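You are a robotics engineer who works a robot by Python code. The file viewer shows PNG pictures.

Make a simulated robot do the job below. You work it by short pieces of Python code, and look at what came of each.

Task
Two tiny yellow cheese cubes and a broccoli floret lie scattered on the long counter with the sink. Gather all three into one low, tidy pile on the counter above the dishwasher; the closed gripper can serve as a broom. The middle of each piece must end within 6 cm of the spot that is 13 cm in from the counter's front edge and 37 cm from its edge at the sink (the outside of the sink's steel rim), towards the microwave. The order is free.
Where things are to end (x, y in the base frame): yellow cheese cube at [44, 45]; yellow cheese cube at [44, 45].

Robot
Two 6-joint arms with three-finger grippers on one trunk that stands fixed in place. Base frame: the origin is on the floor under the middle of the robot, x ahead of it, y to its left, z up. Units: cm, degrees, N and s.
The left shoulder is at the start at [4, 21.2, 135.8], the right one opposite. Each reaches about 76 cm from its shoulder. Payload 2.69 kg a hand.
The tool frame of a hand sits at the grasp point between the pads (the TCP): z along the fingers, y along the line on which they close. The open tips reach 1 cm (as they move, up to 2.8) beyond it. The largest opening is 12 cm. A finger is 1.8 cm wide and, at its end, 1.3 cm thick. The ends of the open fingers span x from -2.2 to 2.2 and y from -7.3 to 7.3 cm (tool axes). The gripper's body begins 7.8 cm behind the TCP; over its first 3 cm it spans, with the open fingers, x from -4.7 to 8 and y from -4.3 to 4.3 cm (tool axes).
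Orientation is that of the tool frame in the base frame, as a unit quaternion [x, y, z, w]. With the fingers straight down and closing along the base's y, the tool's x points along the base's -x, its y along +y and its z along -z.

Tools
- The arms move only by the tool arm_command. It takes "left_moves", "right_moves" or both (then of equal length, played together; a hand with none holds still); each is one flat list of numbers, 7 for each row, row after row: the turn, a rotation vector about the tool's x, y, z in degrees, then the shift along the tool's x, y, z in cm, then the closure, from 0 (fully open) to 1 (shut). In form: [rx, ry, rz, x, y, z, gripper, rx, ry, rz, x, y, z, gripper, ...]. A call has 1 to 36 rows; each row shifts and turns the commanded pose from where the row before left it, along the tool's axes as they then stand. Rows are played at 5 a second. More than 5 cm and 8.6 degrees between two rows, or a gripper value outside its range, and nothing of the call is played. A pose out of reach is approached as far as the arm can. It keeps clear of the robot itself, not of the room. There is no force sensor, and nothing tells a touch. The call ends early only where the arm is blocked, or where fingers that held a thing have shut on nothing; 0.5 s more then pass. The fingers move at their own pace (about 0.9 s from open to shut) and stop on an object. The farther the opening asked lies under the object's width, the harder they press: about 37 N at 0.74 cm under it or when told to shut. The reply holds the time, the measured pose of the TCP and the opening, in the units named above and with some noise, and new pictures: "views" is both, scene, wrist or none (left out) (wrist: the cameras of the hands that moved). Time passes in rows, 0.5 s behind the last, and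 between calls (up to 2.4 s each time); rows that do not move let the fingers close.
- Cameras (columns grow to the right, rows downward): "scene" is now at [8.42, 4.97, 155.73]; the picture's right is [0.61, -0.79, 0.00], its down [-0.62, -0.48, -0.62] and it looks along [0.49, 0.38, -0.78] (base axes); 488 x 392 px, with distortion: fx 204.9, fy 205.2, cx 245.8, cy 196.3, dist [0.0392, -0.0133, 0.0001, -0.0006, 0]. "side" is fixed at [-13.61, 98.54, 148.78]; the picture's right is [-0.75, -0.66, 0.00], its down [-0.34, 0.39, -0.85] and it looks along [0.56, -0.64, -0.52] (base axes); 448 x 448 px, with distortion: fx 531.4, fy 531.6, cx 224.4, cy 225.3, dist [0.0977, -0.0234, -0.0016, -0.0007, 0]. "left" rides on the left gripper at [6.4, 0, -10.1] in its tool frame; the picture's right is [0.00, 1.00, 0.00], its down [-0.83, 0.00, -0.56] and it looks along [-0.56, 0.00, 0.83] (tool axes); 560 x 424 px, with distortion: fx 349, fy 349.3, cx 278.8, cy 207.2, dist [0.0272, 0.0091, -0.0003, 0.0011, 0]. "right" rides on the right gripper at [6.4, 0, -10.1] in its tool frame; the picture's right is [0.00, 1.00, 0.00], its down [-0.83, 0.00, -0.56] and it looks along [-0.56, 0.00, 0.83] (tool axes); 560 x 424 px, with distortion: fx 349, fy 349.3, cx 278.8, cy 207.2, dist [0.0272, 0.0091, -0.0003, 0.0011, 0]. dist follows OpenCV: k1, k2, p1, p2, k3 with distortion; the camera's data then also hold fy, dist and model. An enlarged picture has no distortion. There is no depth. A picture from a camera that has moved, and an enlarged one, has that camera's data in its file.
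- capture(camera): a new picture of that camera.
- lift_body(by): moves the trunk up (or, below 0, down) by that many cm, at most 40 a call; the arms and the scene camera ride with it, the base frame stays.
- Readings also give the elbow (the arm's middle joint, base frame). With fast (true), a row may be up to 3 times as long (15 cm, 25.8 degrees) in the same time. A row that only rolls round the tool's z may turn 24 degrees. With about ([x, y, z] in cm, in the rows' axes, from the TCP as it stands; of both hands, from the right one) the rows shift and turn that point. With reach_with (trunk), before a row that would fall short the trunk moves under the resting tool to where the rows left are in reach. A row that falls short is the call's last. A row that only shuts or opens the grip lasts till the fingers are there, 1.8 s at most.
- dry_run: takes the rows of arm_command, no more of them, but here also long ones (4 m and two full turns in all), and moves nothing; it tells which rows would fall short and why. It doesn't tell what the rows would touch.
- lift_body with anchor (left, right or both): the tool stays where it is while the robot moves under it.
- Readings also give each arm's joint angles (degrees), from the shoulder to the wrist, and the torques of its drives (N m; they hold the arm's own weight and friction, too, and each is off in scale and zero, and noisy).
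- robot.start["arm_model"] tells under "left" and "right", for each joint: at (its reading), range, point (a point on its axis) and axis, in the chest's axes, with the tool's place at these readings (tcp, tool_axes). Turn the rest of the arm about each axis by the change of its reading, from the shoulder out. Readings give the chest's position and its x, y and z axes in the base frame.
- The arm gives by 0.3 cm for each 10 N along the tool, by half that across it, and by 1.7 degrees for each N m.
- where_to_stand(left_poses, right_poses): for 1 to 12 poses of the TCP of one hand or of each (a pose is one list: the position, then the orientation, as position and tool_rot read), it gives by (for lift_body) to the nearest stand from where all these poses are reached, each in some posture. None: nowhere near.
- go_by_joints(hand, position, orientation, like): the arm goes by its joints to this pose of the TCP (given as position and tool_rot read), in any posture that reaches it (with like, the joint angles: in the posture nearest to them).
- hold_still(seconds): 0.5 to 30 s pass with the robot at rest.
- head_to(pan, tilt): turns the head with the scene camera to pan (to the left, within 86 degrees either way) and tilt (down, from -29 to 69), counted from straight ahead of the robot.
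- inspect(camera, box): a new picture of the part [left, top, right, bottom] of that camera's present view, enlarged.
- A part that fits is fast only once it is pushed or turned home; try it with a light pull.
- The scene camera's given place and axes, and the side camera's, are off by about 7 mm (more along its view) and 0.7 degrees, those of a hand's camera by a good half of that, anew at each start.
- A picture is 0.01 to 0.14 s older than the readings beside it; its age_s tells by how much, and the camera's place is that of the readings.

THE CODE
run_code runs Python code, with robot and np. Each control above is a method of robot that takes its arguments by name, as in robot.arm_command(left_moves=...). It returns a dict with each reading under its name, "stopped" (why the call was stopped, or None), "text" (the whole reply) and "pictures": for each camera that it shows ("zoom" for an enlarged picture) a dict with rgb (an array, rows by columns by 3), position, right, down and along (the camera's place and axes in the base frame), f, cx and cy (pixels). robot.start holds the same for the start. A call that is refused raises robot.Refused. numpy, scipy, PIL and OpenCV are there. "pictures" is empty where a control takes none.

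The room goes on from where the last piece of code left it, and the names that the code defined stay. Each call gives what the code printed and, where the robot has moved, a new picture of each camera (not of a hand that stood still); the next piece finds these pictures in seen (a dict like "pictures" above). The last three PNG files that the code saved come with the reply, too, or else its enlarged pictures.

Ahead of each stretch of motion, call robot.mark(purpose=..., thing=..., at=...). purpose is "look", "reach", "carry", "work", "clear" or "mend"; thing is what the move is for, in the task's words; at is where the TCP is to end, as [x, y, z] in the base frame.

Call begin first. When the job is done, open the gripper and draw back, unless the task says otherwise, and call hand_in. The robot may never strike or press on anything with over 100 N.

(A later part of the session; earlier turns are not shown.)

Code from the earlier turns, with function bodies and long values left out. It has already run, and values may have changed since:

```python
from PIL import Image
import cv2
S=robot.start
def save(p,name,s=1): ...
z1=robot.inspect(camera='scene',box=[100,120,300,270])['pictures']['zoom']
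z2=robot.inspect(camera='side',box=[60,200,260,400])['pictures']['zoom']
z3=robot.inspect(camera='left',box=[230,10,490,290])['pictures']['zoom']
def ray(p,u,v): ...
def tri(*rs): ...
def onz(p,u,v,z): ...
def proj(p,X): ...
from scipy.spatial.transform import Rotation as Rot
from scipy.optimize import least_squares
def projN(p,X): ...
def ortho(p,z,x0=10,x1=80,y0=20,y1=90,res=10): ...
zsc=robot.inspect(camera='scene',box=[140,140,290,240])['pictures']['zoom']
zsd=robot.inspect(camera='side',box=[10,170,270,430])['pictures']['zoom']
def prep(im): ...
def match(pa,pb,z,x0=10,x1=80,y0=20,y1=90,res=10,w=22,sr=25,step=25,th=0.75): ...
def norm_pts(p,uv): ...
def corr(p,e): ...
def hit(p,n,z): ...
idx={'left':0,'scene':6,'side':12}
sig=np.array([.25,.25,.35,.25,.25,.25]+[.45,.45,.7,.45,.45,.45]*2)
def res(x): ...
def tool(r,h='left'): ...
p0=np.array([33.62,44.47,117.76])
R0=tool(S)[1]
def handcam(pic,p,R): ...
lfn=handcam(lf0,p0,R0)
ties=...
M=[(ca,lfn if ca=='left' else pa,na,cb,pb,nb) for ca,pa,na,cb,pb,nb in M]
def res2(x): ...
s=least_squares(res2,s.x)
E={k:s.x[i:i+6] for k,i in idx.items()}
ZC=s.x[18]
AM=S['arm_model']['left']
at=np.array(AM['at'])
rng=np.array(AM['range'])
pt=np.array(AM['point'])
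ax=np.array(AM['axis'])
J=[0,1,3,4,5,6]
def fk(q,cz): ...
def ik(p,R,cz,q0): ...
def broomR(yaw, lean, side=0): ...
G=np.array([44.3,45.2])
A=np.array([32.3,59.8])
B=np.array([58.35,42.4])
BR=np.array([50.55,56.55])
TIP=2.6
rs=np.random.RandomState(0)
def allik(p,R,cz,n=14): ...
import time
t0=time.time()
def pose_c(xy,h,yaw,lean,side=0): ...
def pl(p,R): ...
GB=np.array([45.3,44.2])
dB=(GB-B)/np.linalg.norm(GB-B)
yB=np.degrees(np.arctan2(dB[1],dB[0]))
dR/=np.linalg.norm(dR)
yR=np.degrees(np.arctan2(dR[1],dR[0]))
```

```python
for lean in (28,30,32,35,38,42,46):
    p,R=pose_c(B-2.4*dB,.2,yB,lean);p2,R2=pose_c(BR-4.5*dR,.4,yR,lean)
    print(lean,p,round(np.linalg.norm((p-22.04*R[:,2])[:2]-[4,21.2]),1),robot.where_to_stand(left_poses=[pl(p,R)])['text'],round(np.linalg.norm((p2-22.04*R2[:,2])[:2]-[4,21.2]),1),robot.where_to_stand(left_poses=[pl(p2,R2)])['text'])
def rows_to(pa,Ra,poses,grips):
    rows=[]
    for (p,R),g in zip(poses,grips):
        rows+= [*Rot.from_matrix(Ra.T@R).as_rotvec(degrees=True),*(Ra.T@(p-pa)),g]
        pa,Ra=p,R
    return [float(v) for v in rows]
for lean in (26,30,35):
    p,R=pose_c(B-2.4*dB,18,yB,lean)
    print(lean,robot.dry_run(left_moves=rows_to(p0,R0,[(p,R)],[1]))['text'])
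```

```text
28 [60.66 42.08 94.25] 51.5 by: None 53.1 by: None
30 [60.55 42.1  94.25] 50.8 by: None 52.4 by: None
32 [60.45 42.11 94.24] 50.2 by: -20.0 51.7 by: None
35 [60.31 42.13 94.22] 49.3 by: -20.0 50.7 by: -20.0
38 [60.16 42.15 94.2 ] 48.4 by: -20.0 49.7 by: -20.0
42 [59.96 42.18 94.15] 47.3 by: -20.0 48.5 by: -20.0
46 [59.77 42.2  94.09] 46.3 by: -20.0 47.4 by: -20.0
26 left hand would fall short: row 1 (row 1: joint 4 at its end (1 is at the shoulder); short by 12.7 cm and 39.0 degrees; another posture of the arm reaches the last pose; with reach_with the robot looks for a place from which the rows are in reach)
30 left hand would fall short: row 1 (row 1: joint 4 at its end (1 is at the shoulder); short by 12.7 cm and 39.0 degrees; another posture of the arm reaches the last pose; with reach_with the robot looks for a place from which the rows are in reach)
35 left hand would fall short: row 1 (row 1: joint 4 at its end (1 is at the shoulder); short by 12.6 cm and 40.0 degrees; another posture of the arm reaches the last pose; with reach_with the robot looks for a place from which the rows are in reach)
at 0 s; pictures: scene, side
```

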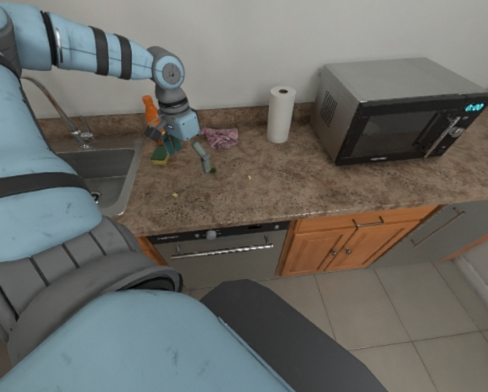

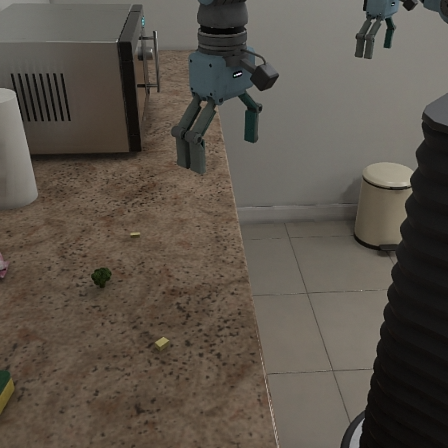

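```python
for cz in (119,122,125,130,134):
    print('cz',cz)
    for lean in (15,20,26,30):
        o=[]
        for xy,y,q0 in [(B-2.4*dB,yB,[70,26,0,35,21,-83,56]),(GB-.5*dB,yB,[30,26,0,75,21,-83,56]),(BR-4*dR,yR,[60,36,0,35,0,-83,124]),(np.array([45.8,48]),yR,[30,36,0,75,0,-83,124])]:
            p,R=pose_c(xy,.2,y,lean);q,e=ik(p,R,cz,q0);o.append(str(q[J].round().astype(int))+('' if e<.03 else ' X%.1f'%e))
        print('  ',lean,*o)
    for yaw,lean in [(-65,0),(-65,-10),(-75,0),(-75,-10),(-75,10)]:
        o=[]
        for xy in ([30.8,62],[41.5,46]):
            p,R=pose_c(xy,.2,yaw,lean);q,e=ik(p,R,cz,[50,50,0,50,30,-90,150]);o.append(str(q[J].round().astype(int))+('' if e<.03 else ' X%.1f'%e))
        print('   A',yaw,lean,*o)
```

```text
cz 119
   15 [ 80  23  12  11 -76  60] X1.8 [  39   42   82   42 -109   78] [ 78  37  12   1 -73 115] X2.8 [  45   36   77   18 -114  135]
   20 [ 79  24  12  15 -74  58] X0.6 [  34   47   88   49 -103   82] [ 78  36  12  -1 -71 116] X1.5 [  41   36   83   15 -113  137]
   26 [ 66  26  36  23 -81  61] [ 26  52  94  56 -92  86] [ 77  35  12  -5 -68 119] X0.0 [  37   35   90   11 -112  138]
   30 [ 60  28  46  28 -82  63] [ 20  57  97  60 -84  89] [ 62  36  37   0 -78 122] [  34   34   94    7 -111  139]
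   A -65 0 [  31   69   56   56 -105  172] X0.1 [  61   38   42   20 -115  172] X4.8
   A -65 -10 [  42   67   39   54 -105  160] [  58   44   43   34 -115  172] X4.0
   A -75 0 [  32   68   55   55 -105  162] [  48   42   61   33 -115  172] X3.5
   A -75 -10 [  52   64   31   42 -106  145] [  49   46   57   44 -115  172] X2.2
   A -75 10 [  23   70   69   53 -104  172] X0.1 [  48   37   65   18 -115  172] X4.6
cz 122
   15 [ 76  22  12  13 -72  59] X2.0 [  36   41   81   42 -104   77] [ 74  37  12   3 -69 116] X3.0 [  41   36   75   18 -109  136]
   20 [ 76  24  12  16 -70  57] X0.8 [ 30  45  87  48 -98  81] [ 74  36  12   0 -67 117] X1.8 [  38   35   82   15 -108  138]
   26 [ 65  26  31  24 -76  60] [ 23  51  92  54 -88  84] [ 73  35  12  -3 -64 120] X0.3 [  33   34   89   11 -107  140]
   30 [ 58  27  43  29 -77  62] [ 17  55  95  58 -80  87] [ 61  35  33   0 -72 123] [  31   33   92    7 -106  141]
   A -65 0 [  27   68   55   57 -100  172] [  55   38   48   23 -115  172] X4.5
   A -65 -10 [  40   66   36   54 -101  158] [  54   43   43   36 -111  172] X3.8
   A -75 0 [  28   67   54   55 -100  161] [  46   40   61   30 -115  172] X2.5
   A -75 -10 [  51   63   26   42 -101  143] [  46   45   56   42 -113  172] X1.7
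   A -75 10 [  20   68   68   52 -100  172] X0.1 [  45   36   66   17 -115  172] X3.3
cz 125
   15 [ 73  22  12  14 -69  59] X2.3 [  33   40   79   41 -100   76] [ 70  36  12   5 -66 116] X3.4 [  38   35   73   18 -104  136]
   20 [ 72  23  12  18 -66  57] X1.2 [ 27  44  84  46 -93  79] [ 70  35  12   2 -63 118] X2.1 [  35   34   80   15 -103  138]
   26 [ 66  25  22  24 -68  56] [ 20  49  90  52 -84  82] [ 69  34  12  -1 -60 121] X0.7 [  30   33   86   10 -102  141]
   30 [ 57  27  38  29 -71  60] [ 15  52  93  56 -76  84] [ 62  34  24  -1 -64 124] [  28   32   90    6 -101  142]
   A -65 0 [ 25  65  52  56 -96 171] [  52   38   45   24 -109  172] X4.4
   A -65 -10 [ 40  63  30  52 -96 155] [  50   43   42   38 -106  172] X3.5
   A -75 0 [ 27  65  51  54 -96 160] [  43   39   60   30 -112  172] X2.2
   A -75 -10 [ 58  60  12  34 -92 137] [  42   44   56   43 -108  172] X1.4
   A -75 10 [ 18  66  66  51 -95 172] [  42   34   67   15 -115  172] X2.5
cz 130
   15 [ 67  22  12  16 -62  59] X3.2 [ 29  38  74  38 -92  73] [ 64  36  12   8 -59 117] X4.2 [ 35  33  67  16 -95 136]
   20 [ 66  23  12  20 -59  56] X2.0 [ 24  41  79  43 -86  75] [ 63  35  12   5 -57 119] X3.0 [ 31  32  74  13 -94 139]
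   26 [ 65  24  12  26 -56  52] X0.8 [ 17  45  84  49 -77  78] [ 63  33  12   1 -53 123] X1.7 [ 27  31  80   8 -93 141]
   30 [ 64  25  12  30 -54  49] [ 12  47  87  52 -71  79] [ 62  32  12  -2 -51 125] X0.8 [ 24  30  84   3 -91 143]
   A -65 0 [ 26  60  44  51 -89 166] [  49   37   39   26 -100  172] X3.9
   A -65 -10 [ 49  59  12  43 -85 146] X0.3 [ 44  41  40  40 -98 172] X2.7
   A -75 0 [ 28  60  43  50 -89 156] [  39   38   57   30 -103  172] X1.8
   A -75 -10 [ 50  58  12  41 -85 137] X0.8 [  37   42   54   43 -100  172] X0.6
   A -75 10 [ 17  60  60  46 -89 169] [  39   33   61   16 -107  172] X2.5
cz 134
   15 [ 63  21  12  17 -56  58] X4.1 [ 28  35  67  36 -85  69] [ 59  35  12  10 -54 118] X5.1 [ 34  31  61  15 -87 135]
   20 [ 62  22  12  22 -53  56] X3.0 [ 22  38  73  41 -80  72] [ 58  34  12   7 -51 121] X4.0 [ 30  30  68  11 -87 138]
   26 [ 60  23  12  28 -50  51] X1.8 [ 16  41  78  47 -72  73] [ 58  33  12   3 -48 124] X2.7 [ 25  29  74   6 -85 142]
   30 [ 59  24  12  33 -48  48] X1.1 [ 12  43  80  50 -66  74] [ 57  32  12  -1 -45 127] X1.9 [ 23  27  77   1 -84 144]
   A -65 0 [ 31  55  32  45 -82 160] [ 47  35  33  25 -91 172] X3.2
   A -65 -10 [ 43  56  12  48 -78 146] X1.1 [ 41  40  38  40 -91 172] X1.9
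   A -75 0 [ 33  55  30  44 -82 149] [ 36  36  53  29 -96 172] X1.2
   A -75 -10 [ 44  56  12  45 -79 137] X1.6 [ 34  40  50  42 -93 171]
   A -75 10 [ 19  55  52  41 -84 166] [ 37  31  55  16 -99 172] X2.3
at 0 s; pictures: none, as the robot has not moved
```

```python
RA=broomR(178,0)
GA=np.array([43.2,45.2]);dA=(GA-A)/np.linalg.norm(GA-A)
cornerA=np.array([31.72,60.7])
offA=cornerA-A-0.9*RA[:2,0]
sA=A+offA-2.2*dA;eA=GA+offA
print(sA,eA,dA)
for cz in (122,123,124,125):
    for xy,z in ((sA,99.5),(sA,94),(eA,94),(eA-.5*dA,96)):
        q,e=ik(np.r_[xy,z],RA,cz,[35,60,0,55,50,-100,55]);print(cz,xy,z,q.round(),round(e,2),fk(q,cz)[2][3])
qh,e=ik(np.r_[sA,99.5+11.7],RA,135.7,[35,60,0,55,50,-100,55])
for t in np.linspace(0,1,7):
    p,R,P=fk(at+(qh-at)*t,135.7);print(p,R[:,2],P[3])
```

```text
[30.44 63.36] [42.65 47.  ] [ 0.6 -0.8]
122 [30.44 63.36] 99.5 [  37.   69.    0.   55.   52. -109.   54.] 0.0 [ 12.56  48.58 115.24]
122 [30.44 63.36] 94 [  29.   67.    0.   53.   55. -100.   54.] 0.0 [ 12.01  48.18 113.27]
122 [42.65 47.  ] 94 [  42.   41.    0.   70.   33. -115.   74.] 0.56 [ 20.96  40.33 107.36]
122 [42.35 47.4 ] 96 [  41.   44.    0.   73.   38. -115.   75.] 1.52 [ 20.14  41.46 107.96]
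123 [30.44 63.36] 99.5 [  35.   69.    0.   55.   53. -108.   54.] 0.0 [ 12.36  48.55 115.91]
123 [30.44 63.36] 94 [ 28.  66.   0.  52.  55. -99.  54.] 0.0 [ 12.04  48.04 113.87]
123 [42.65 47.  ] 94 [  42.   40.    0.   69.   32. -115.   74.] 0.01 [ 21.08  39.99 108.07]
123 [42.35 47.4 ] 96 [  42.   42.    0.   71.   36. -115.   74.] 1.01 [ 20.46  41.01 108.7 ]
124 [30.44 63.36] 99.5 [  33.   69.    0.   55.   54. -106.   54.] 0.0 [ 12.2   48.51 116.57]
124 [30.44 63.36] 94 [ 28.  65.   0.  51.  54. -98.  53.] 0.0 [ 12.12  47.88 114.47]
124 [42.65 47.  ] 94 [  41.   39.    0.   69.   32. -113.   73.] 0.0 [ 20.9   39.86 108.7 ]
124 [42.35 47.4 ] 96 [  42.   41.    0.   70.   34. -115.   74.] 0.48 [ 20.69  40.62 109.43]
125 [30.44 63.36] 99.5 [  32.   68.    0.   55.   55. -104.   54.] 0.0 [ 12.09  48.44 117.21]
125 [30.44 63.36] 94 [ 27.  65.   0.  50.  54. -96.  53.] 0.0 [ 12.23  47.69 115.07]
125 [42.65 47.  ] 94 [  40.   39.    0.   68.   31. -112.   73.] 0.0 [ 20.74  39.72 109.36]
125 [42.35 47.4 ] 96 [  41.   41.    0.   70.   33. -115.   74.] 0.0 [ 20.8   40.29 110.13]
[ 33.63  44.46 117.77] [ 0.  0. -1.] [ 11.4   46.58 148.73]
[ 34.86  51.04 120.03] [ 0.11  0.08 -0.99] [  8.64  48.49 145.81]
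[ 34.47  57.03 121.02] [ 0.17  0.14 -0.97] [  6.95  49.8  142.2 ]
[ 33.09  61.73 120.34] [ 0.18  0.18 -0.97] [  6.48  50.46 138.26]
[ 31.53  64.53 118.05] [ 0.15  0.17 -0.98] [  7.27  50.46 134.37]
[ 30.5   65.09 114.7 ] [ 0.08  0.1  -0.99] [  9.24  49.81 130.93]
[ 30.44  63.36 111.2 ] [ 0.  0. -1.] [ 12.2   48.51 128.27]
at 0 s; pictures: none, as the robot has not moved
```

```python
robot.mark(purpose='reach',thing='yellow cheese cube',at=[float(sA[0]),float(sA[1]),94.0])
v=pl(np.r_[sA,111.0],RA)
r=robot.go_by_joints(hand='left',position=v[:3],orientation=v[3:],like=[float(x) for x in qh])
print(r['text'])
if r['stopped'] is None:
    rH=robot.capture(camera='left');lfH=rH['pictures']['left']
    r=robot.lift_body(by=-11.2);print(r['text'])
```

```text
clock: 1.8
left_position: [30.42, 63.26, 111.01]
left_tool_rot: [-0.695, 0.719, 0.001, -0.002]
left_grip_width: 11.99
left_joint angles: [33.4, 68.2, 0.0, 54.6, 53.6, -105.8, 54.2]
left_joint torques: [6.56, 10.9, 0.63, 3.26, -0.06, 0.01, 0.05]
left_elbow: [12.3, 48.66, 128.25]
right_position: [52.22, -38.81, 113.69]
right_tool_rot: [0.0, 1.0, 0.0, 0.001]
right_grip_width: 12.0
right_joint angles: [67.9, 21.5, 0.0, 46.1, 8.7, -115.2, -16.3]
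right_joint torques: [15.47, 3.49, -0.11, 5.22, 0.15, -0.17, -0.01]
right_elbow: [30.13, -32.06, 128.05]
trunk travel left (down, up): [-48.4, 1.3]
chest position: [0.04, 0.1, 135.68]
chest axes: [[1.0, -0.0003, 0.0], [0.0003, 1.0, 0.0], [0.0, 0.0, 1.0]]
head pan, tilt: [37.8, 51.3]
clock: 3.8
left_position: [30.39, 63.36, 99.76]
left_tool_rot: [-0.695, 0.719, 0.001, 0.0]
left_grip_width: 11.99
left_joint angles: [33.2, 68.3, 0.0, 54.8, 53.7, -105.6, 54.2]
left_joint torques: [6.56, 10.59, 0.71, 2.82, 0.01, 0.1, -0.01]
left_elbow: [12.28, 48.26, 117.05]
right_position: [52.24, -38.76, 102.55]
right_tool_rot: [0.0, 1.0, 0.0, 0.001]
right_grip_width: 12.0
right_joint angles: [67.9, 21.5, 0.0, 46.0, 8.7, -115.1, -16.3]
right_joint torques: [15.09, 2.96, -0.07, 5.25, 0.05, 0.02, -0.04]
right_elbow: [30.45, -32.02, 116.91]
trunk travel left (down, up): [-37.2, 12.5]
chest position: [-0.04, -0.05, 124.61]
chest axes: [[1.0, 0.0, -0.0001], [0.0, 1.0, -0.0001], [0.0001, 0.0001, 1.0]]
head pan, tilt: [37.8, 51.3]
at 4 s; pictures: scene, right, left, side
```

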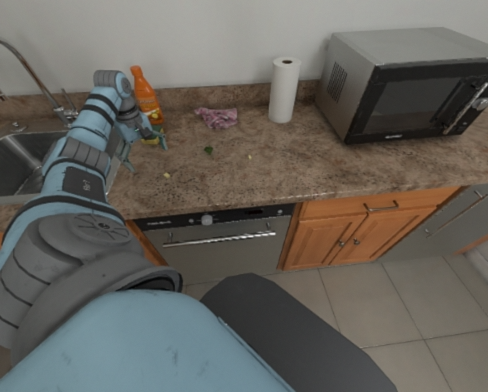

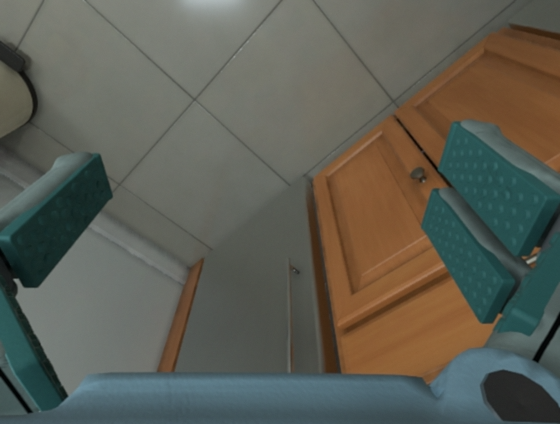

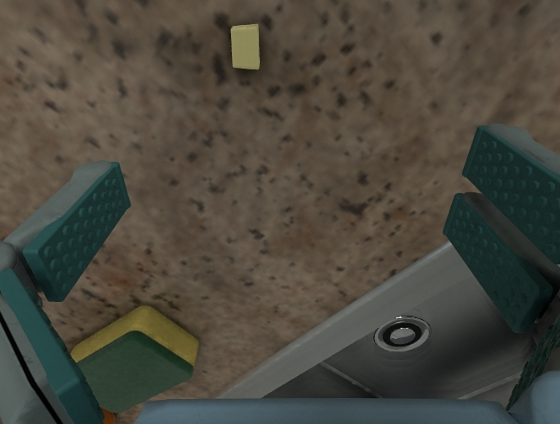

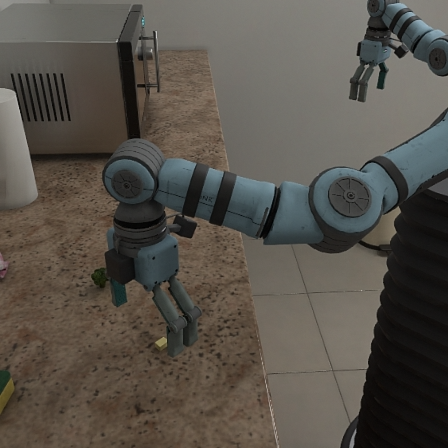

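```python
rc=robot.capture(camera='left');print(rc.keys());lf1=rc['pictures']['left']
print(lf1['position'],seen['left']['position'],lfH['position'])
p1,R1=tool(r)
pH,RH=np.array([30.42,63.32,111.0]),RA
lf1n=handcam(lf1,np.array([30.41,63.35,99.79]),RA);lfHn=handcam(lfH,pH,RH)
for ca,pa,cb,pb in [('left',lf1n,'left',lfn),('left',lf1n,'left',lfHn),('left',lfHn,'left',lfn),('left',lf1n,'side',zsd),('left',lfHn,'side',zsd),('left',lfHn,'scene',zsc)]:
    m=match(corr(pa,E[ca]),corr(pb,E[cb]),ZC,sr=10);print(ca,cb,len(m))
    M.append((ca,pa,norm_pts(pa,m[:,:2]),cb,pb,norm_pts(pb,m[:,2:4])))
s=least_squares(res2,s.x)
print(s.x,np.sqrt(np.diag(np.linalg.inv(s.jac.T@s.jac))),s.fun[-24:],np.median(abs(s.fun[18:])))
E={k:s.x[i:i+6] for k,i in idx.items()}
c=corr(lf1n,E['left'])
print([onz(c,*u,s.x[18]+.9) for u in [(231,27),(258,25),(259,69),(233,68)]])
```

```text
dict_keys(['stopped', 'text', 'taken', 'pictures'])
[ 30.24  57.06 109.82] [ 30.24  57.06 109.82] [ 30.25  57.   120.95]
left left 8
left left 56
left left 14
left side 35
left side 56
left scene 58
[-0.66  0.1   0.13  0.15  0.55  0.05  0.88  0.75  0.02  0.78 -0.65 -0.05
 -0.01  0.44 -0.72 -0.11  0.08  0.13 90.44] [0.02 0.02 0.03 0.02 0.06 0.08 0.08 0.05 0.07 0.02 0.07 0.08 0.11 0.04
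 0.06 0.01 0.09 0.05 0.04] [ 0.51 -1.4   0.36 -0.74  0.34 -1.02  0.09 -0.86  0.71 -1.24  0.97 -1.16
 -0.79 -0.07 -0.73 -0.87 -1.31  0.03 -1.37 -0.37 -0.22 -0.34  0.17 -0.52] 0.18124314798323943
[array([33.01, 59.13, 91.34]), array([31.73, 59.08, 91.34]), array([31.81, 61.02, 91.34]), array([33.1 , 60.94, 91.34])]
at 4 s; pictures: none, as the robot has not moved
```

```python
sc1=robot.inspect(camera='scene',box=[135,125,275,215])['pictures']['zoom']
PICS={'l0':('left',lfn),'lH':('left',lfHn),'l1':('left',lf1n),'sc0':('scene',zsc),'sc1':('scene',sc1),'sd':('side',zsd)}
o=[ortho(corr(PICS[k][1],E[PICS[k][0]]),90.6,20,50,50,80,16) for k in PICS]
Image.fromarray(np.vstack([np.hstack(o[:3]),np.hstack(o[3:])])).save('ortho2.png')
import itertools
MM={}
def addm(a,b,z=90.7,**kw):
    (ca,pa),(cb,pb)=PICS[a],PICS[b]
    m=match(corr(pa,E[ca]),corr(pb,E[cb]),z,sr=14,step=18,th=0.78,**kw)
    if len(m)<8: print(a,b,len(m));return
    na,nb=norm_pts(pa,m[:,:2]),norm_pts(pb,m[:,2:4])
    Xa,Xb=hit(pa,na,z)[:,:2],hit(pb,nb,z)[:,:2]
    H,inl=cv2.findHomography(Xa,Xb,cv2.RANSAC,0.05);inl=inl.ravel()>0
    print(a,b,len(m),inl.sum())
    MM[(a,b)]=(na[inl],nb[inl])
for a,b in itertools.combinations(PICS,2): addm(a,b)
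def solve(use_ties=True,z0=90.8):
    keys=list(PICS)
    def cam(x,k):
        c,p=PICS[k];i=19+6*keys.index(k)
        return corr(p,x[idx[c]:idx[c]+6]+x[i:i+6])
    def f(x):
        C={k:cam(x,k) for k in keys}
        r=[x[:18]/sig,x[19:]/np.tile([.06,.06,.05,.12,.12,.12],len(keys))]
        for (a,b),(na,nb) in MM.items():
            X=hit(C[a],na,x[18])-C[b]['position'];Rb=np.stack([C[b]['right'],C[b]['down'],C[b]['along']],1)
            Y=X@Rb;d0=np.linalg.norm(hit(PICS[b][1],nb,90.8)-PICS[b][1]['position'],axis=1)[:,None]
            r.append(((Y[:,:2]/Y[:,2:]-nb[:,:2])*d0/0.03).ravel())
        if use_ties:
          for c,p,t,uv in ties:
            W=p0+t@R0.T;d=np.linalg.norm(W-p['position'],axis=1)[:,None]
            r.append(((projN(corr(p,x[idx[c]:idx[c]+6]),W)-uv)/p['f']*d/0.12).ravel())
        return np.concatenate(r)
    x0=np.zeros(19+6*len(keys));x0[18]=z0
    s=least_squares(f,x0)
    print(s.x[:19],np.sqrt(np.diag(np.linalg.inv(s.jac.T@s.jac)))[:19],s.x[19:].reshape(-1,6),np.sqrt(np.mean(s.fun**2)),sep='\n')
    return s,{k:cam(s.x,k) for k in keys}
s,C=solve(False);s,C=solve(True)
```

```text
l0 lH 30 26
l0 l1 19 16
l0 sc0 448 398
l0 sc1 368 337
l0 sd 419 415
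lH l1 116 108
lH sc0 114 110
lH sc1 88 86
lH sd 109 107
l1 sc0 89 82
l1 sc1 60 55
l1 sd 72 70
sc0 sc1 535 473
sc0 sd 511 505
sc1 sd 433 429
[-0.53  0.15 -0.18  0.17  0.35  0.16  0.33  0.39  0.27  0.66 -0.46  0.08
 -0.1   0.17  0.21 -0.01  0.24  0.22 91.23]
[0.06 0.14 0.2  0.07 0.11 0.15 0.17 0.18 0.25 0.08 0.14 0.16 0.19 0.21
 0.24 0.12 0.18 0.14 0.26]
[[-0.02 -0.02 -0.   -0.01 -0.08  0.02]
 [-0.01 -0.    0.01  0.13  0.14 -0.03]
 [-0.    0.03 -0.   -0.08  0.02  0.05]
 [ 0.    0.    0.01  0.02 -0.02  0.  ]
 [ 0.    0.   -0.01  0.03 -0.02  0.  ]
 [-0.    0.    0.   -0.    0.02  0.02]]
0.24972938277201995
[-0.55  0.01  0.09  0.17  0.35  0.14  0.38  0.55  0.47  0.68 -0.48  0.07
 -0.12  0.42  0.3   0.01  0.18  0.2  90.89]
[0.04 0.04 0.07 0.07 0.1  0.13 0.15 0.08 0.16 0.06 0.11 0.14 0.16 0.08
 0.2  0.07 0.12 0.13 0.1 ]
[[ 0.02 -0.01 -0.01 -0.02 -0.06  0.02]
 [-0.02 -0.01 -0.01  0.13  0.15 -0.03]
 [-0.01  0.02 -0.01 -0.08  0.02  0.05]
 [ 0.    0.01  0.   -0.   -0.01 -0.  ]
 [ 0.    0.01 -0.    0.01 -0.01 -0.  ]
 [ 0.01  0.01  0.   -0.02  0.06  0.02]]
0.2505008231773846
at 4 s; pictures: ortho2.png
```

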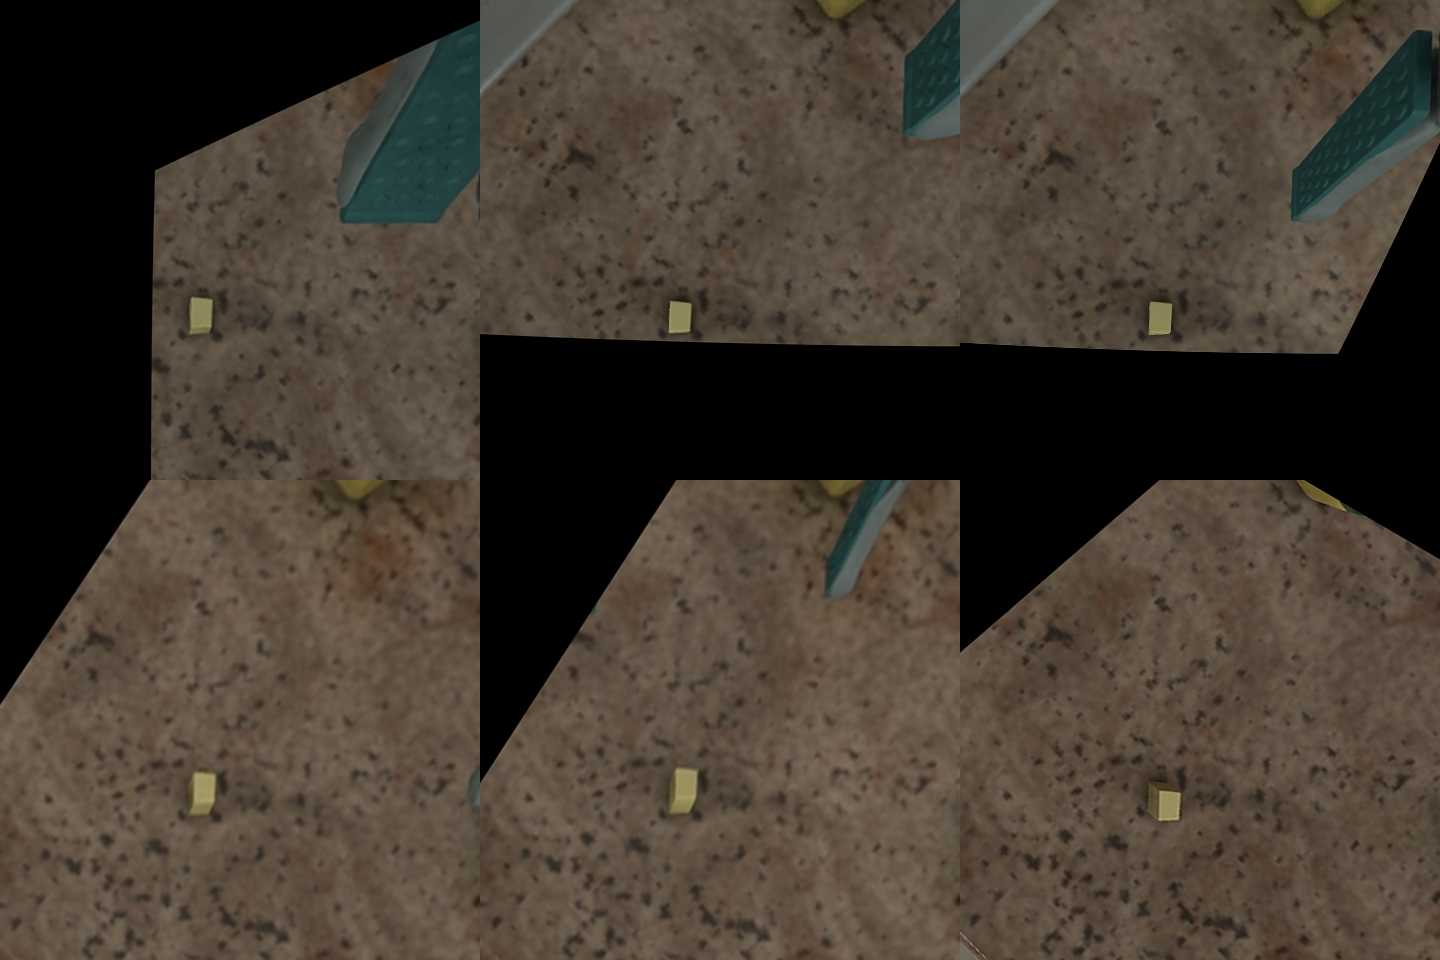

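```python
E={k:s.x[i:i+6] for k,i in idx.items()};ZC=s.x[18]
cs=np.array([onz(C['l1'],*u,ZC+.9) for u in [(231,27),(258,25),(259,69),(233,68)]]);print(cs)
A=cs.mean(0)[:2];cornerA=cs[2,:2]
dA=(GA-A)/np.linalg.norm(GA-A)
offA=cornerA-A-0.9*RA[:2,0];sA=A+offA-2.0*dA;eA=GA+offA;print(A,sA,eA)
cmd=[np.array([30.42,63.35,99.8]),RA.copy()]
def play(poses,grips=1,views='none',dry=False):
    if np.isscalar(grips): grips=[grips]*len(poses)
    rows=rows_to(cmd[0],cmd[1],poses,grips)
    if dry: return robot.dry_run(left_moves=rows)['text']
    r=robot.arm_command(left_moves=rows,**({} if views=='none' else {'views':views}))
    cmd[0],cmd[1]=np.array(poses[-1][0]),poses[-1][1].copy()
    print('stopped',r['stopped'],'cmd',cmd[0],'meas',r['left_position'],'rot err',Rot.from_matrix(cmd[1].T@tool(r)[1]).as_rotvec(degrees=True),'w',r['left_grip_width'],r['left_joint angles'],r['left_joint torques'],r['chest position'])
    return r
ps=[(cmd[0]+(np.r_[sA,94.7]-cmd[0])*t,RA) for t in (.18,.42,.66,.86,1)]
r=play(ps,[.4,.7,1,1,1])
sdz=robot.inspect(camera='side',box=[110,290,190,370])['pictures']['zoom'];save(sdz,'a.png',2)
scz=robot.inspect(camera='scene',box=[125,140,205,205])['pictures']['zoom'];save(scz,'b.png',2)
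```

```text
[[32.89 59.01 91.79]
 [31.64 58.97 91.79]
 [31.72 60.86 91.79]
 [32.99 60.77 91.79]]
[32.31 59.9 ] [30.57 63.37] [42.64 47.06]
stopped None cmd [30.57 63.37 94.7 ] meas [30.61, 63.37, 94.45] rot err [0.   0.   0.11] w 0.03 [28.5, 65.1, 0.0, 50.8, 53.7, -97.7, 52.7] [7.42, 11.0, 0.71, 2.86, -0.03, 0.14, -0.01] [-0.02, -0.04, 124.62]
at 5 s; pictures: scene, left, side, a.png, b.png
```

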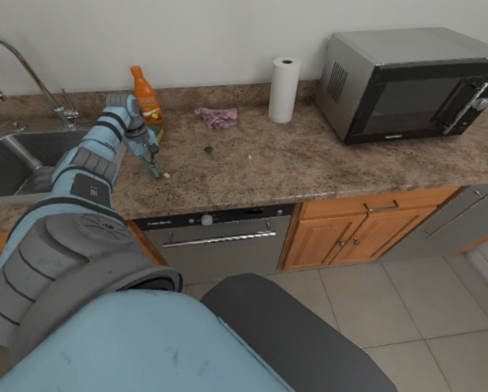

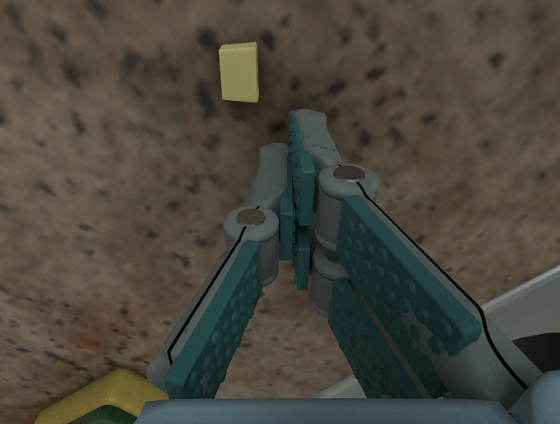

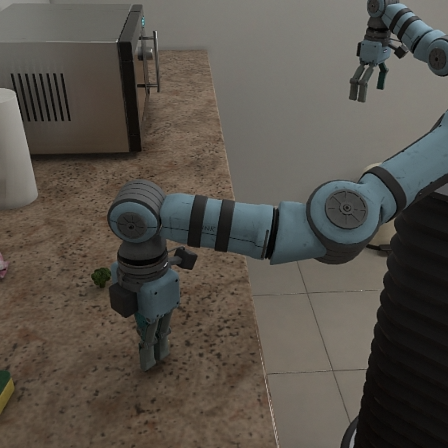

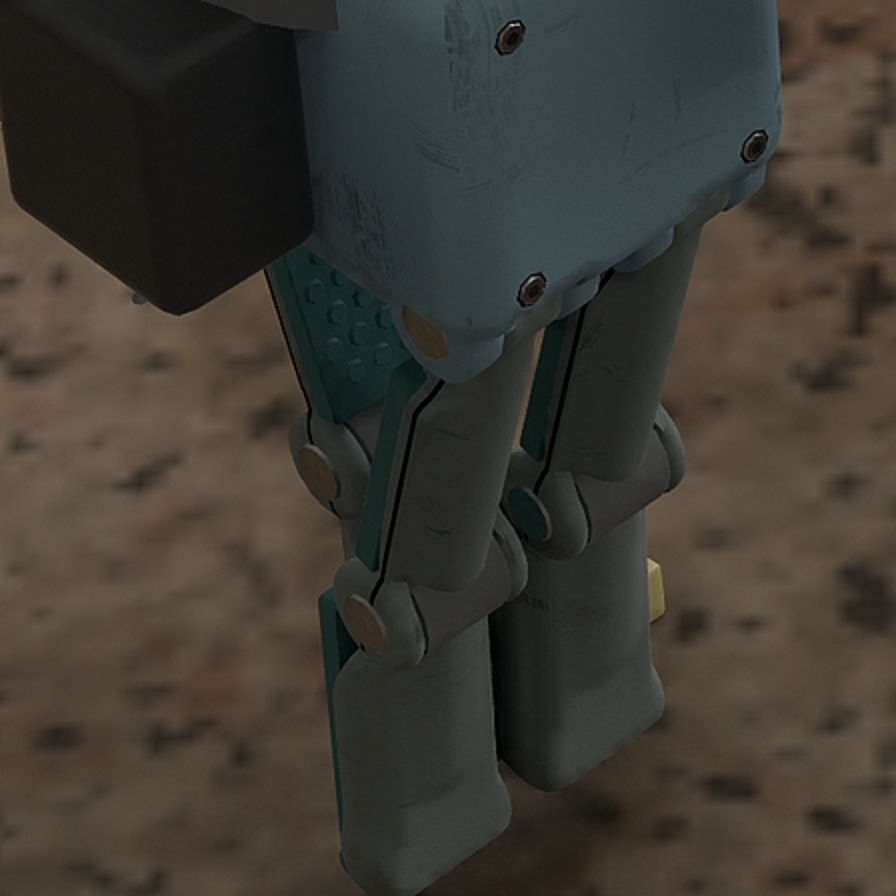

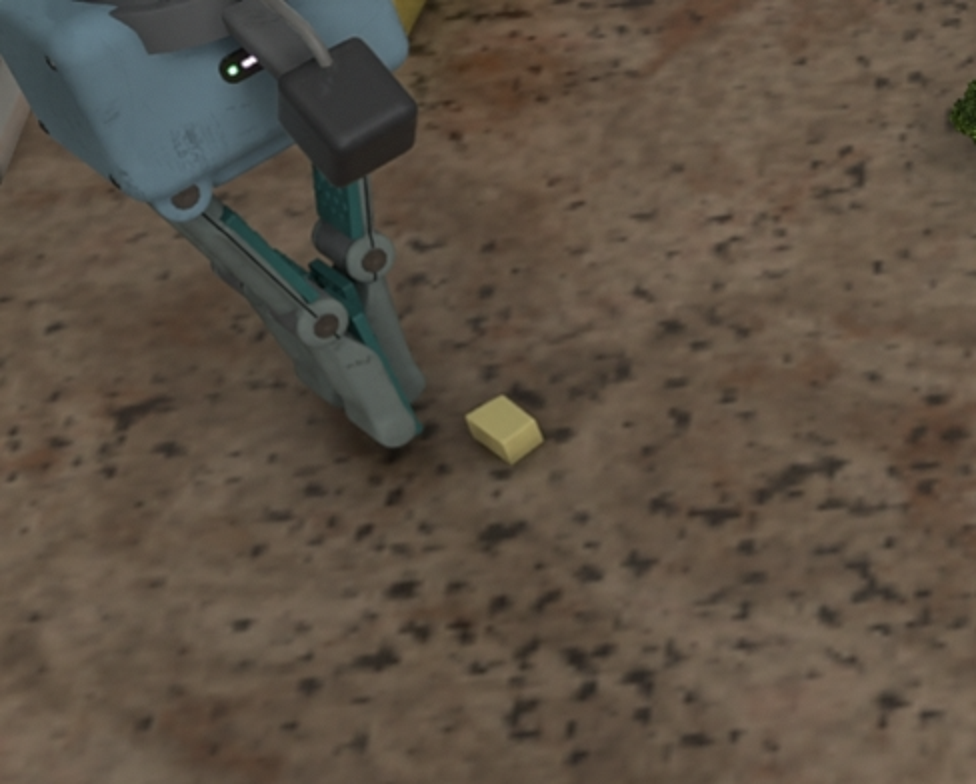

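```python
def register(p,c,refs=('l0','sd','sc0','lH'),verbose=True):
    pc=corr(p,E[c]);W=[];N=[]
    for k in refs:
        m=match(pc,C[k],ZC,sr=10,step=14,th=0.8,w=18)
        if len(m)<6: continue
        W.append(hit(C[k],norm_pts(C[k],m[:,2:4]),ZC));N.append(norm_pts(p,m[:,:2]))
    W=np.vstack(W);N=np.vstack(N)
    def f(e):
        d=((hit(corr(pc,e),N,ZC)-W)[:,:2]/0.03).ravel()
        return np.r_[d/(1+(d/3)**2)**.25,e/.2]
    e=least_squares(f,np.zeros(6));q=corr(pc,e.x)
    if verbose: print(c,len(W),'shift',q['position']-pc['position'],'rot',e.x[3:],np.median(abs(e.fun)))
    return q
lf2=robot.capture(camera='left')['pictures']['left'];print(lf2['position'],seen['left']['position'])
cl=register(handcam(lf2,np.array([30.6,63.37,94.5]),RA),'left');csc=register(scz,'scene');csd=corr(sdz,E['side'])
X,e=tri(ray(cl,291,110),ray(csc,422/2,433/2));print(X,e,RA.T@(X-[30.6,63.37,94.5]))
print(fk(np.array(r['left_joint angles']),124.62)[0])
im=cv2.resize(lf2['rgb'],None,fx=3,fy=3,interpolation=cv2.INTER_CUBIC)
im2=cv2.resize(sdz['rgb'],None,fx=2,fy=2,interpolation=cv2.INTER_CUBIC)
for t in [(2.2,0),(2.2,1.3),(.9,0),(.9,-1.3),(.4,1.3),(-.4,1.3),(-2.2,1.3),(-2.2,0)]:
    for L,col in ((2.3,(255,0,0)),(2.7,(0,255,0))):
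        W=np.array([30.6,63.37,94.5])+RA@[*t,L]
        cv2.circle(im,tuple(int(v) for v in (projN(cl,W)*3+1).round()),2,col,-1)
        cv2.circle(im2,tuple(int(v) for v in (projN(csd,W)*2+.5).round()),2,col,-1)
Image.fromarray(np.hstack([im[80:680,560:1160],im2[296:,200:800]])).save('a.png')
```

```text
[ 30.28  57.14 104.62] [ 30.28  57.14 104.62]
left 191 shift [-0.08  0.02  0.08] rot [ 0.04 -0.2  -0.02] 0.25402632038403805
scene 723 shift [ 0.   -0.01  0.01] rot [ 0.01 -0.03 -0.02] 0.1358479120046619
[30.51 61.21 91.8 ] [0.01, 0.01] [2.16 0.01 2.7 ]
[30.59 63.44 94.7 ]
at 5 s; pictures: a.png
```

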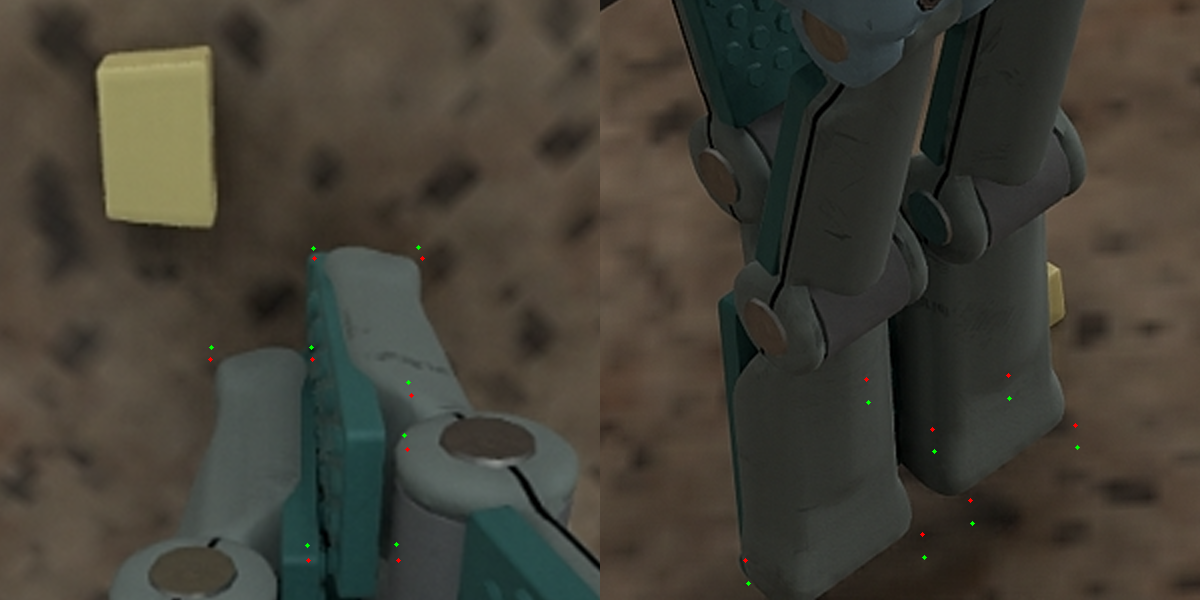

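```python
TIP=2.7
zA=94.7-0.72
robot.mark(purpose='work',thing='yellow cheese cube',at=[float(eA[0]),float(eA[1]),zA-.1])
LA=np.linalg.norm(eA-sA)
ps=[(np.r_[sA+.15*dA,zA+.3],RA),(np.r_[sA+.6*dA,zA],RA)]+[(np.r_[sA+t*dA,zA],RA) for t in (1.3,2,2.8,3.7,4.6,5.3)]
print(play(ps+[(np.r_[eA,zA],RA)],dry=True))
r=play(ps)
scz=robot.inspect(camera='scene',box=[135,140,215,205])['pictures']['zoom'];save(scz,'b.png',2)
```

```text
every row is in reach
stopped None cmd [33.72 59.11 93.98] meas [33.88, 59.3, 93.97] rot err [0.   0.   0.11] w 0.03 [28.5, 60.2, 0.0, 59.9, 51.0, -101.0, 61.6] [8.31, 10.73, 0.8, 2.99, 0.09, 0.15, 0.0] [-0.02, -0.05, 124.62]
at 7 s; pictures: scene, left, side, b.png
```

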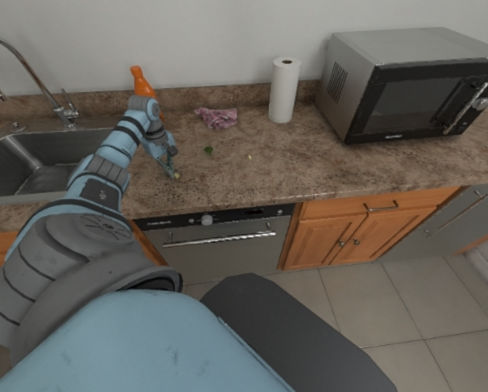

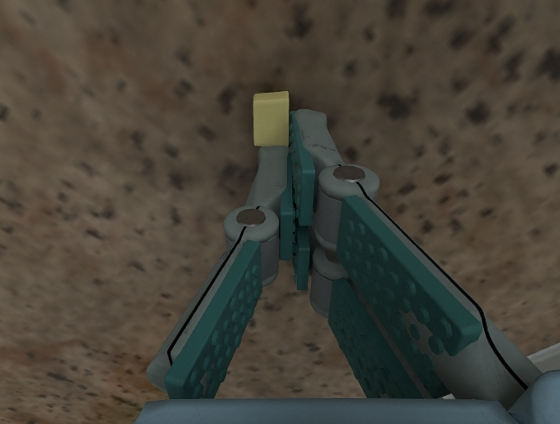

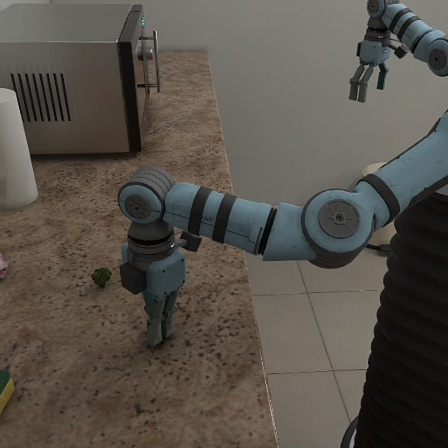

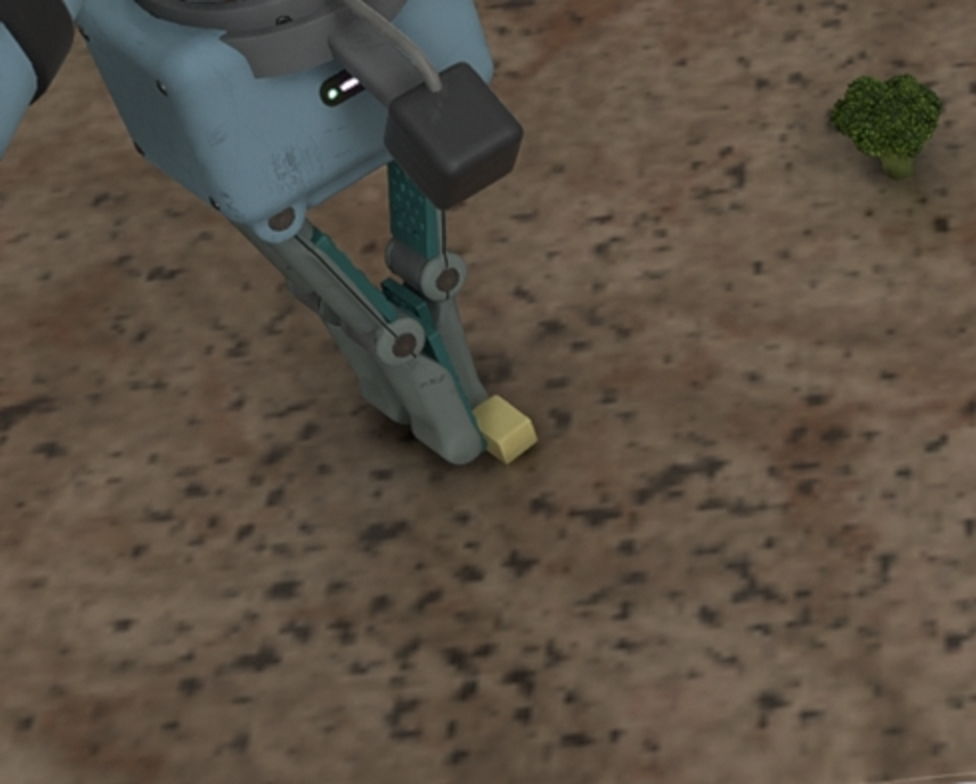

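```python
c1,c2,c3=corr(z1,E['scene']),corr(z2,E['side']),corr(handcam(z3,p0,R0),E['left']+s.x[19:25])
B3=tri(ray(c1,363,152.5),ray(c2,166.5,78.5),ray(c3,139.5,360.5));BR3=tri(ray(c1,272,135),ray(c2,92,170),ray(c3,317,299));print(B3,BR3)
B=B3[0][:2];BR=BR3[0][:2]
ed=np.array([onz(c2,*u,ZC)[:2] for u in [(394,10),(420,180),(446,340)]]);sk=np.array([onz(c1,*u,ZC)[:2] for u in [(60,230),(85,145),(111,58)]])
tt=ed[0]-ed[2];tt/=np.linalg.norm(tt);nn=np.array([-tt[1],tt[0]])
SPOT=nn*((ed@nn).mean()+13)+tt*((sk@tt).mean()+37);print('spot',SPOT)
from scipy.spatial.transform import Slerp
from scipy.interpolate import PchipInterpolator
def cpt(p,R): return p+R@np.array([0,1.3,TIP])
def path(keys,n):
    # keys: t, x, y, h, yaw, lean of the leading edge of the two-finger face
    keys=np.array(keys,float);f=PchipInterpolator(keys[:,0],keys[:,1:])
    return [pose_c(k[:2],*k[2:]) for k in f(np.linspace(keys[0,0],keys[-1,0],n+1)[1:])]
def check(ps,q,cz=124.62):
    out=[]
    for p,R in ps:
        q,e=ik(p,R,cz,q);out.append([*(cpt(p,R)-[0,0,ZC]),*q[J].round(),e])
    print(np.array(out));return q
np.set_printoptions(linewidth=160)
GB=np.array([44.9,44.4]);dB=(GB-B)/np.linalg.norm(GB-B);yB=np.degrees(np.arctan2(dB[1],dB[0]));print(yB)
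ts=5.3+(LA-5.3)*np.cumsum(np.r_[.6,np.ones(10),.7,.4])/11.7
psA=[(np.r_[sA+t*dA,zA],RA) for t in ts]
c0=cpt(*psA[-1]);sB=B-2.2*dB
psAB=path([(0,c0[0],c0[1],c0[2]-ZC,178,0),(1,c0[0]-.3,c0[1]+.4,c0[2]-ZC+.3,178,.5),(2,c0[0]-.2,c0[1]+.5,1.7,178,3),(3,c0[0]+1.5,c0[1]+.1,2.8,177.5,7),(6,52,44.3,3,174,19),(9,*(sB+.9*dB),2.2,yB,27),(11,*sB,1.0,yB,27)],11)
check(psA+psAB,np.array(r['left_joint angles']))
print(play(psA+psAB+[pose_c(sB,.1,yB,27)],dry=True))
```

```text
(array([58.62, 42.41, 91.35]), [0.03, 0.05, 0.02]) (array([50.69, 56.62, 93.23]), [0.06, 0.02, 0.07])
spot [44.09 45.81]
171.76449280687885
[[  32.88   58.54    0.39   29.     59.     61.     50.   -102.     63.      0.  ]
 [  33.64   57.51    0.39   29.     58.     63.     49.   -103.     64.      0.  ]
 [  34.4    56.48    0.39   30.     56.     64.     48.   -104.     66.      0.  ]
 [  35.17   55.45    0.39   31.     55.     65.     46.   -105.     67.      0.  ]
 [  35.93   54.42    0.39   32.     53.     66.     45.   -106.     68.      0.  ]
 [  36.69   53.39    0.39   33.     51.     67.     43.   -107.     69.      0.  ]
 [  37.45   52.36    0.39   34.     49.     67.     41.   -108.     70.      0.  ]
 [  38.22   51.33    0.39   36.     47.     68.     39.   -109.     71.      0.  ]
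 [  38.98   50.3     0.39   37.     45.     68.     37.   -110.     72.      0.  ]
 [  39.74   49.27    0.39   38.     43.     68.     36.   -111.     72.      0.  ]
 [  40.51   48.24    0.39   39.     41.     68.     34.   -112.     73.      0.  ]
 [  41.04   47.52    0.39   40.     40.     68.     32.   -112.     73.      0.  ]
 [  41.34   47.1     0.39   40.     39.     68.     32.   -112.     73.      0.  ]
 [  41.04   47.5     0.69   40.     41.     69.     33.   -112.     74.      0.  ]
 [  41.14   47.6     1.7    38.     43.     73.     37.   -112.     76.      0.  ]
 [  42.84   47.2     2.8    39.     43.     75.     38.   -110.     77.      0.  ]
 [  45.52   46.39    2.92   40.     41.     73.     37.   -106.     75.      0.  ]
 [  48.83   45.29    2.98   44.     37.     69.     34.   -102.     73.      0.  ]
 [  52.     44.3     3.     47.     34.     64.     32.    -97.     70.      0.  ]
 [  55.14   43.43    2.88   51.     31.     57.     30.    -90.     67.      0.  ]
 [  58.16   42.64    2.58   55.     29.     48.     28.    -83.     64.      0.  ]
 [  59.9    42.23    2.2    59.     27.     40.     27.    -78.     61.      0.  ]
 [  60.53   42.14    1.69   62.     26.     34.     26.    -75.     59.      0.  ]
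 [  60.8    42.1     1.     63.     26.     30.     25.    -72.     58.      0.  ]]
every row is in reach
at 7 s; pictures: scene, side
```

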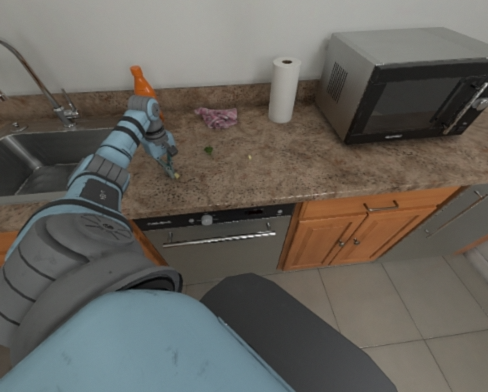

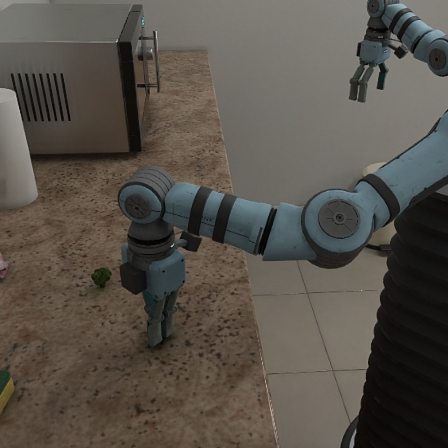

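```python
r=play(psA)
scz=robot.inspect(camera='scene',box=[180,140,260,205])['pictures']['zoom'];save(scz,'b.png',2)
```

```text
stopped None cmd [42.64 47.06 93.98] meas [42.71, 47.04, 93.74] rot err [0.08 0.08 0.11] w 0.03 [40.2, 39.3, 0.0, 68.2, 31.6, -112.1, 73.2] [11.44, 6.0, 0.75, 4.06, -0.05, 0.11, 0.0] [-0.03, -0.05, 124.62]
at 10 s; pictures: scene, left, side, b.png
```

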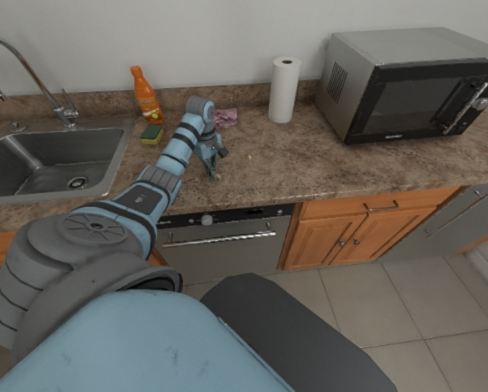

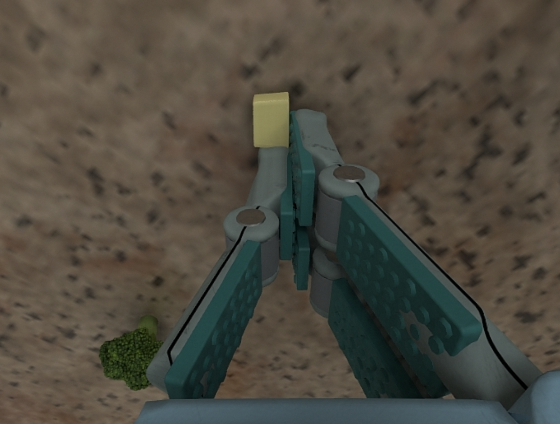

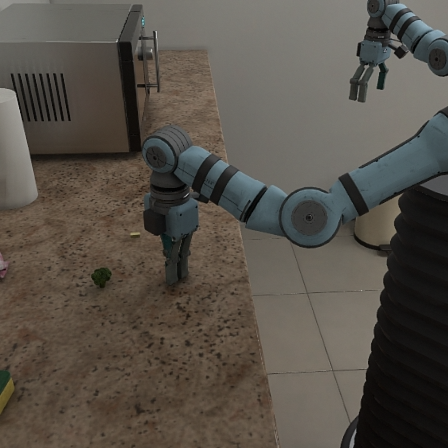

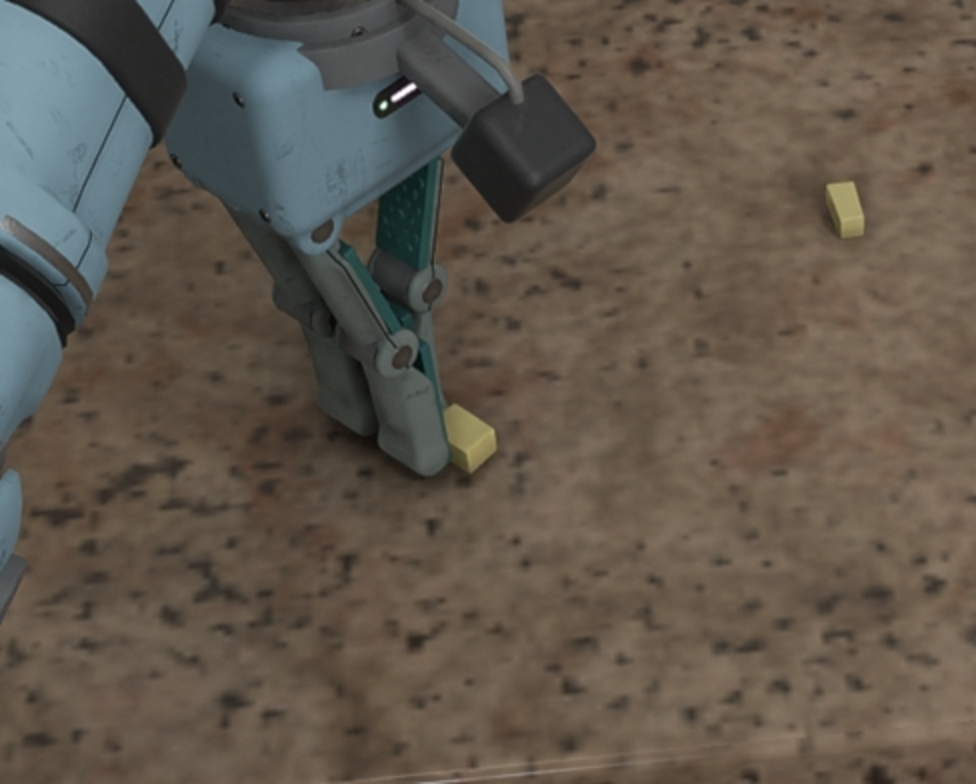

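```python
robot.mark(purpose='reach',thing='yellow cheese cube',at=[float(v) for v in psAB[-1][0]])
r=play(psAB)
scz=robot.inspect(camera='scene',box=[200,130,280,195])['pictures']['zoom'];save(scz,'b.png',2)
sdz=robot.inspect(camera='side',box=[100,180,175,255])['pictures']['zoom'];save(sdz,'a.png',2)
lf3=robot.capture(camera='left')['pictures']['left']
cl=register(handcam(lf3,*cmd),'left')
```

```text
stopped None cmd [60.73 42.11 94.89] meas [60.73, 41.99, 94.94] rot err [ 0.08  0.14 -0.18] w 0.03 [63.3, 25.7, 0.0, 29.3, 25.5, -71.7, 57.8] [14.56, 2.13, 0.74, 5.65, 0.29, 0.56, 0.06] [-0.01, -0.05, 124.62]
left 208 shift [-0.12 -0.06 -0.08] rot [ 0.14  0.08 -0.09] 0.14286412932511688
at 13 s; pictures: scene, left, side, b.png, a.png
```

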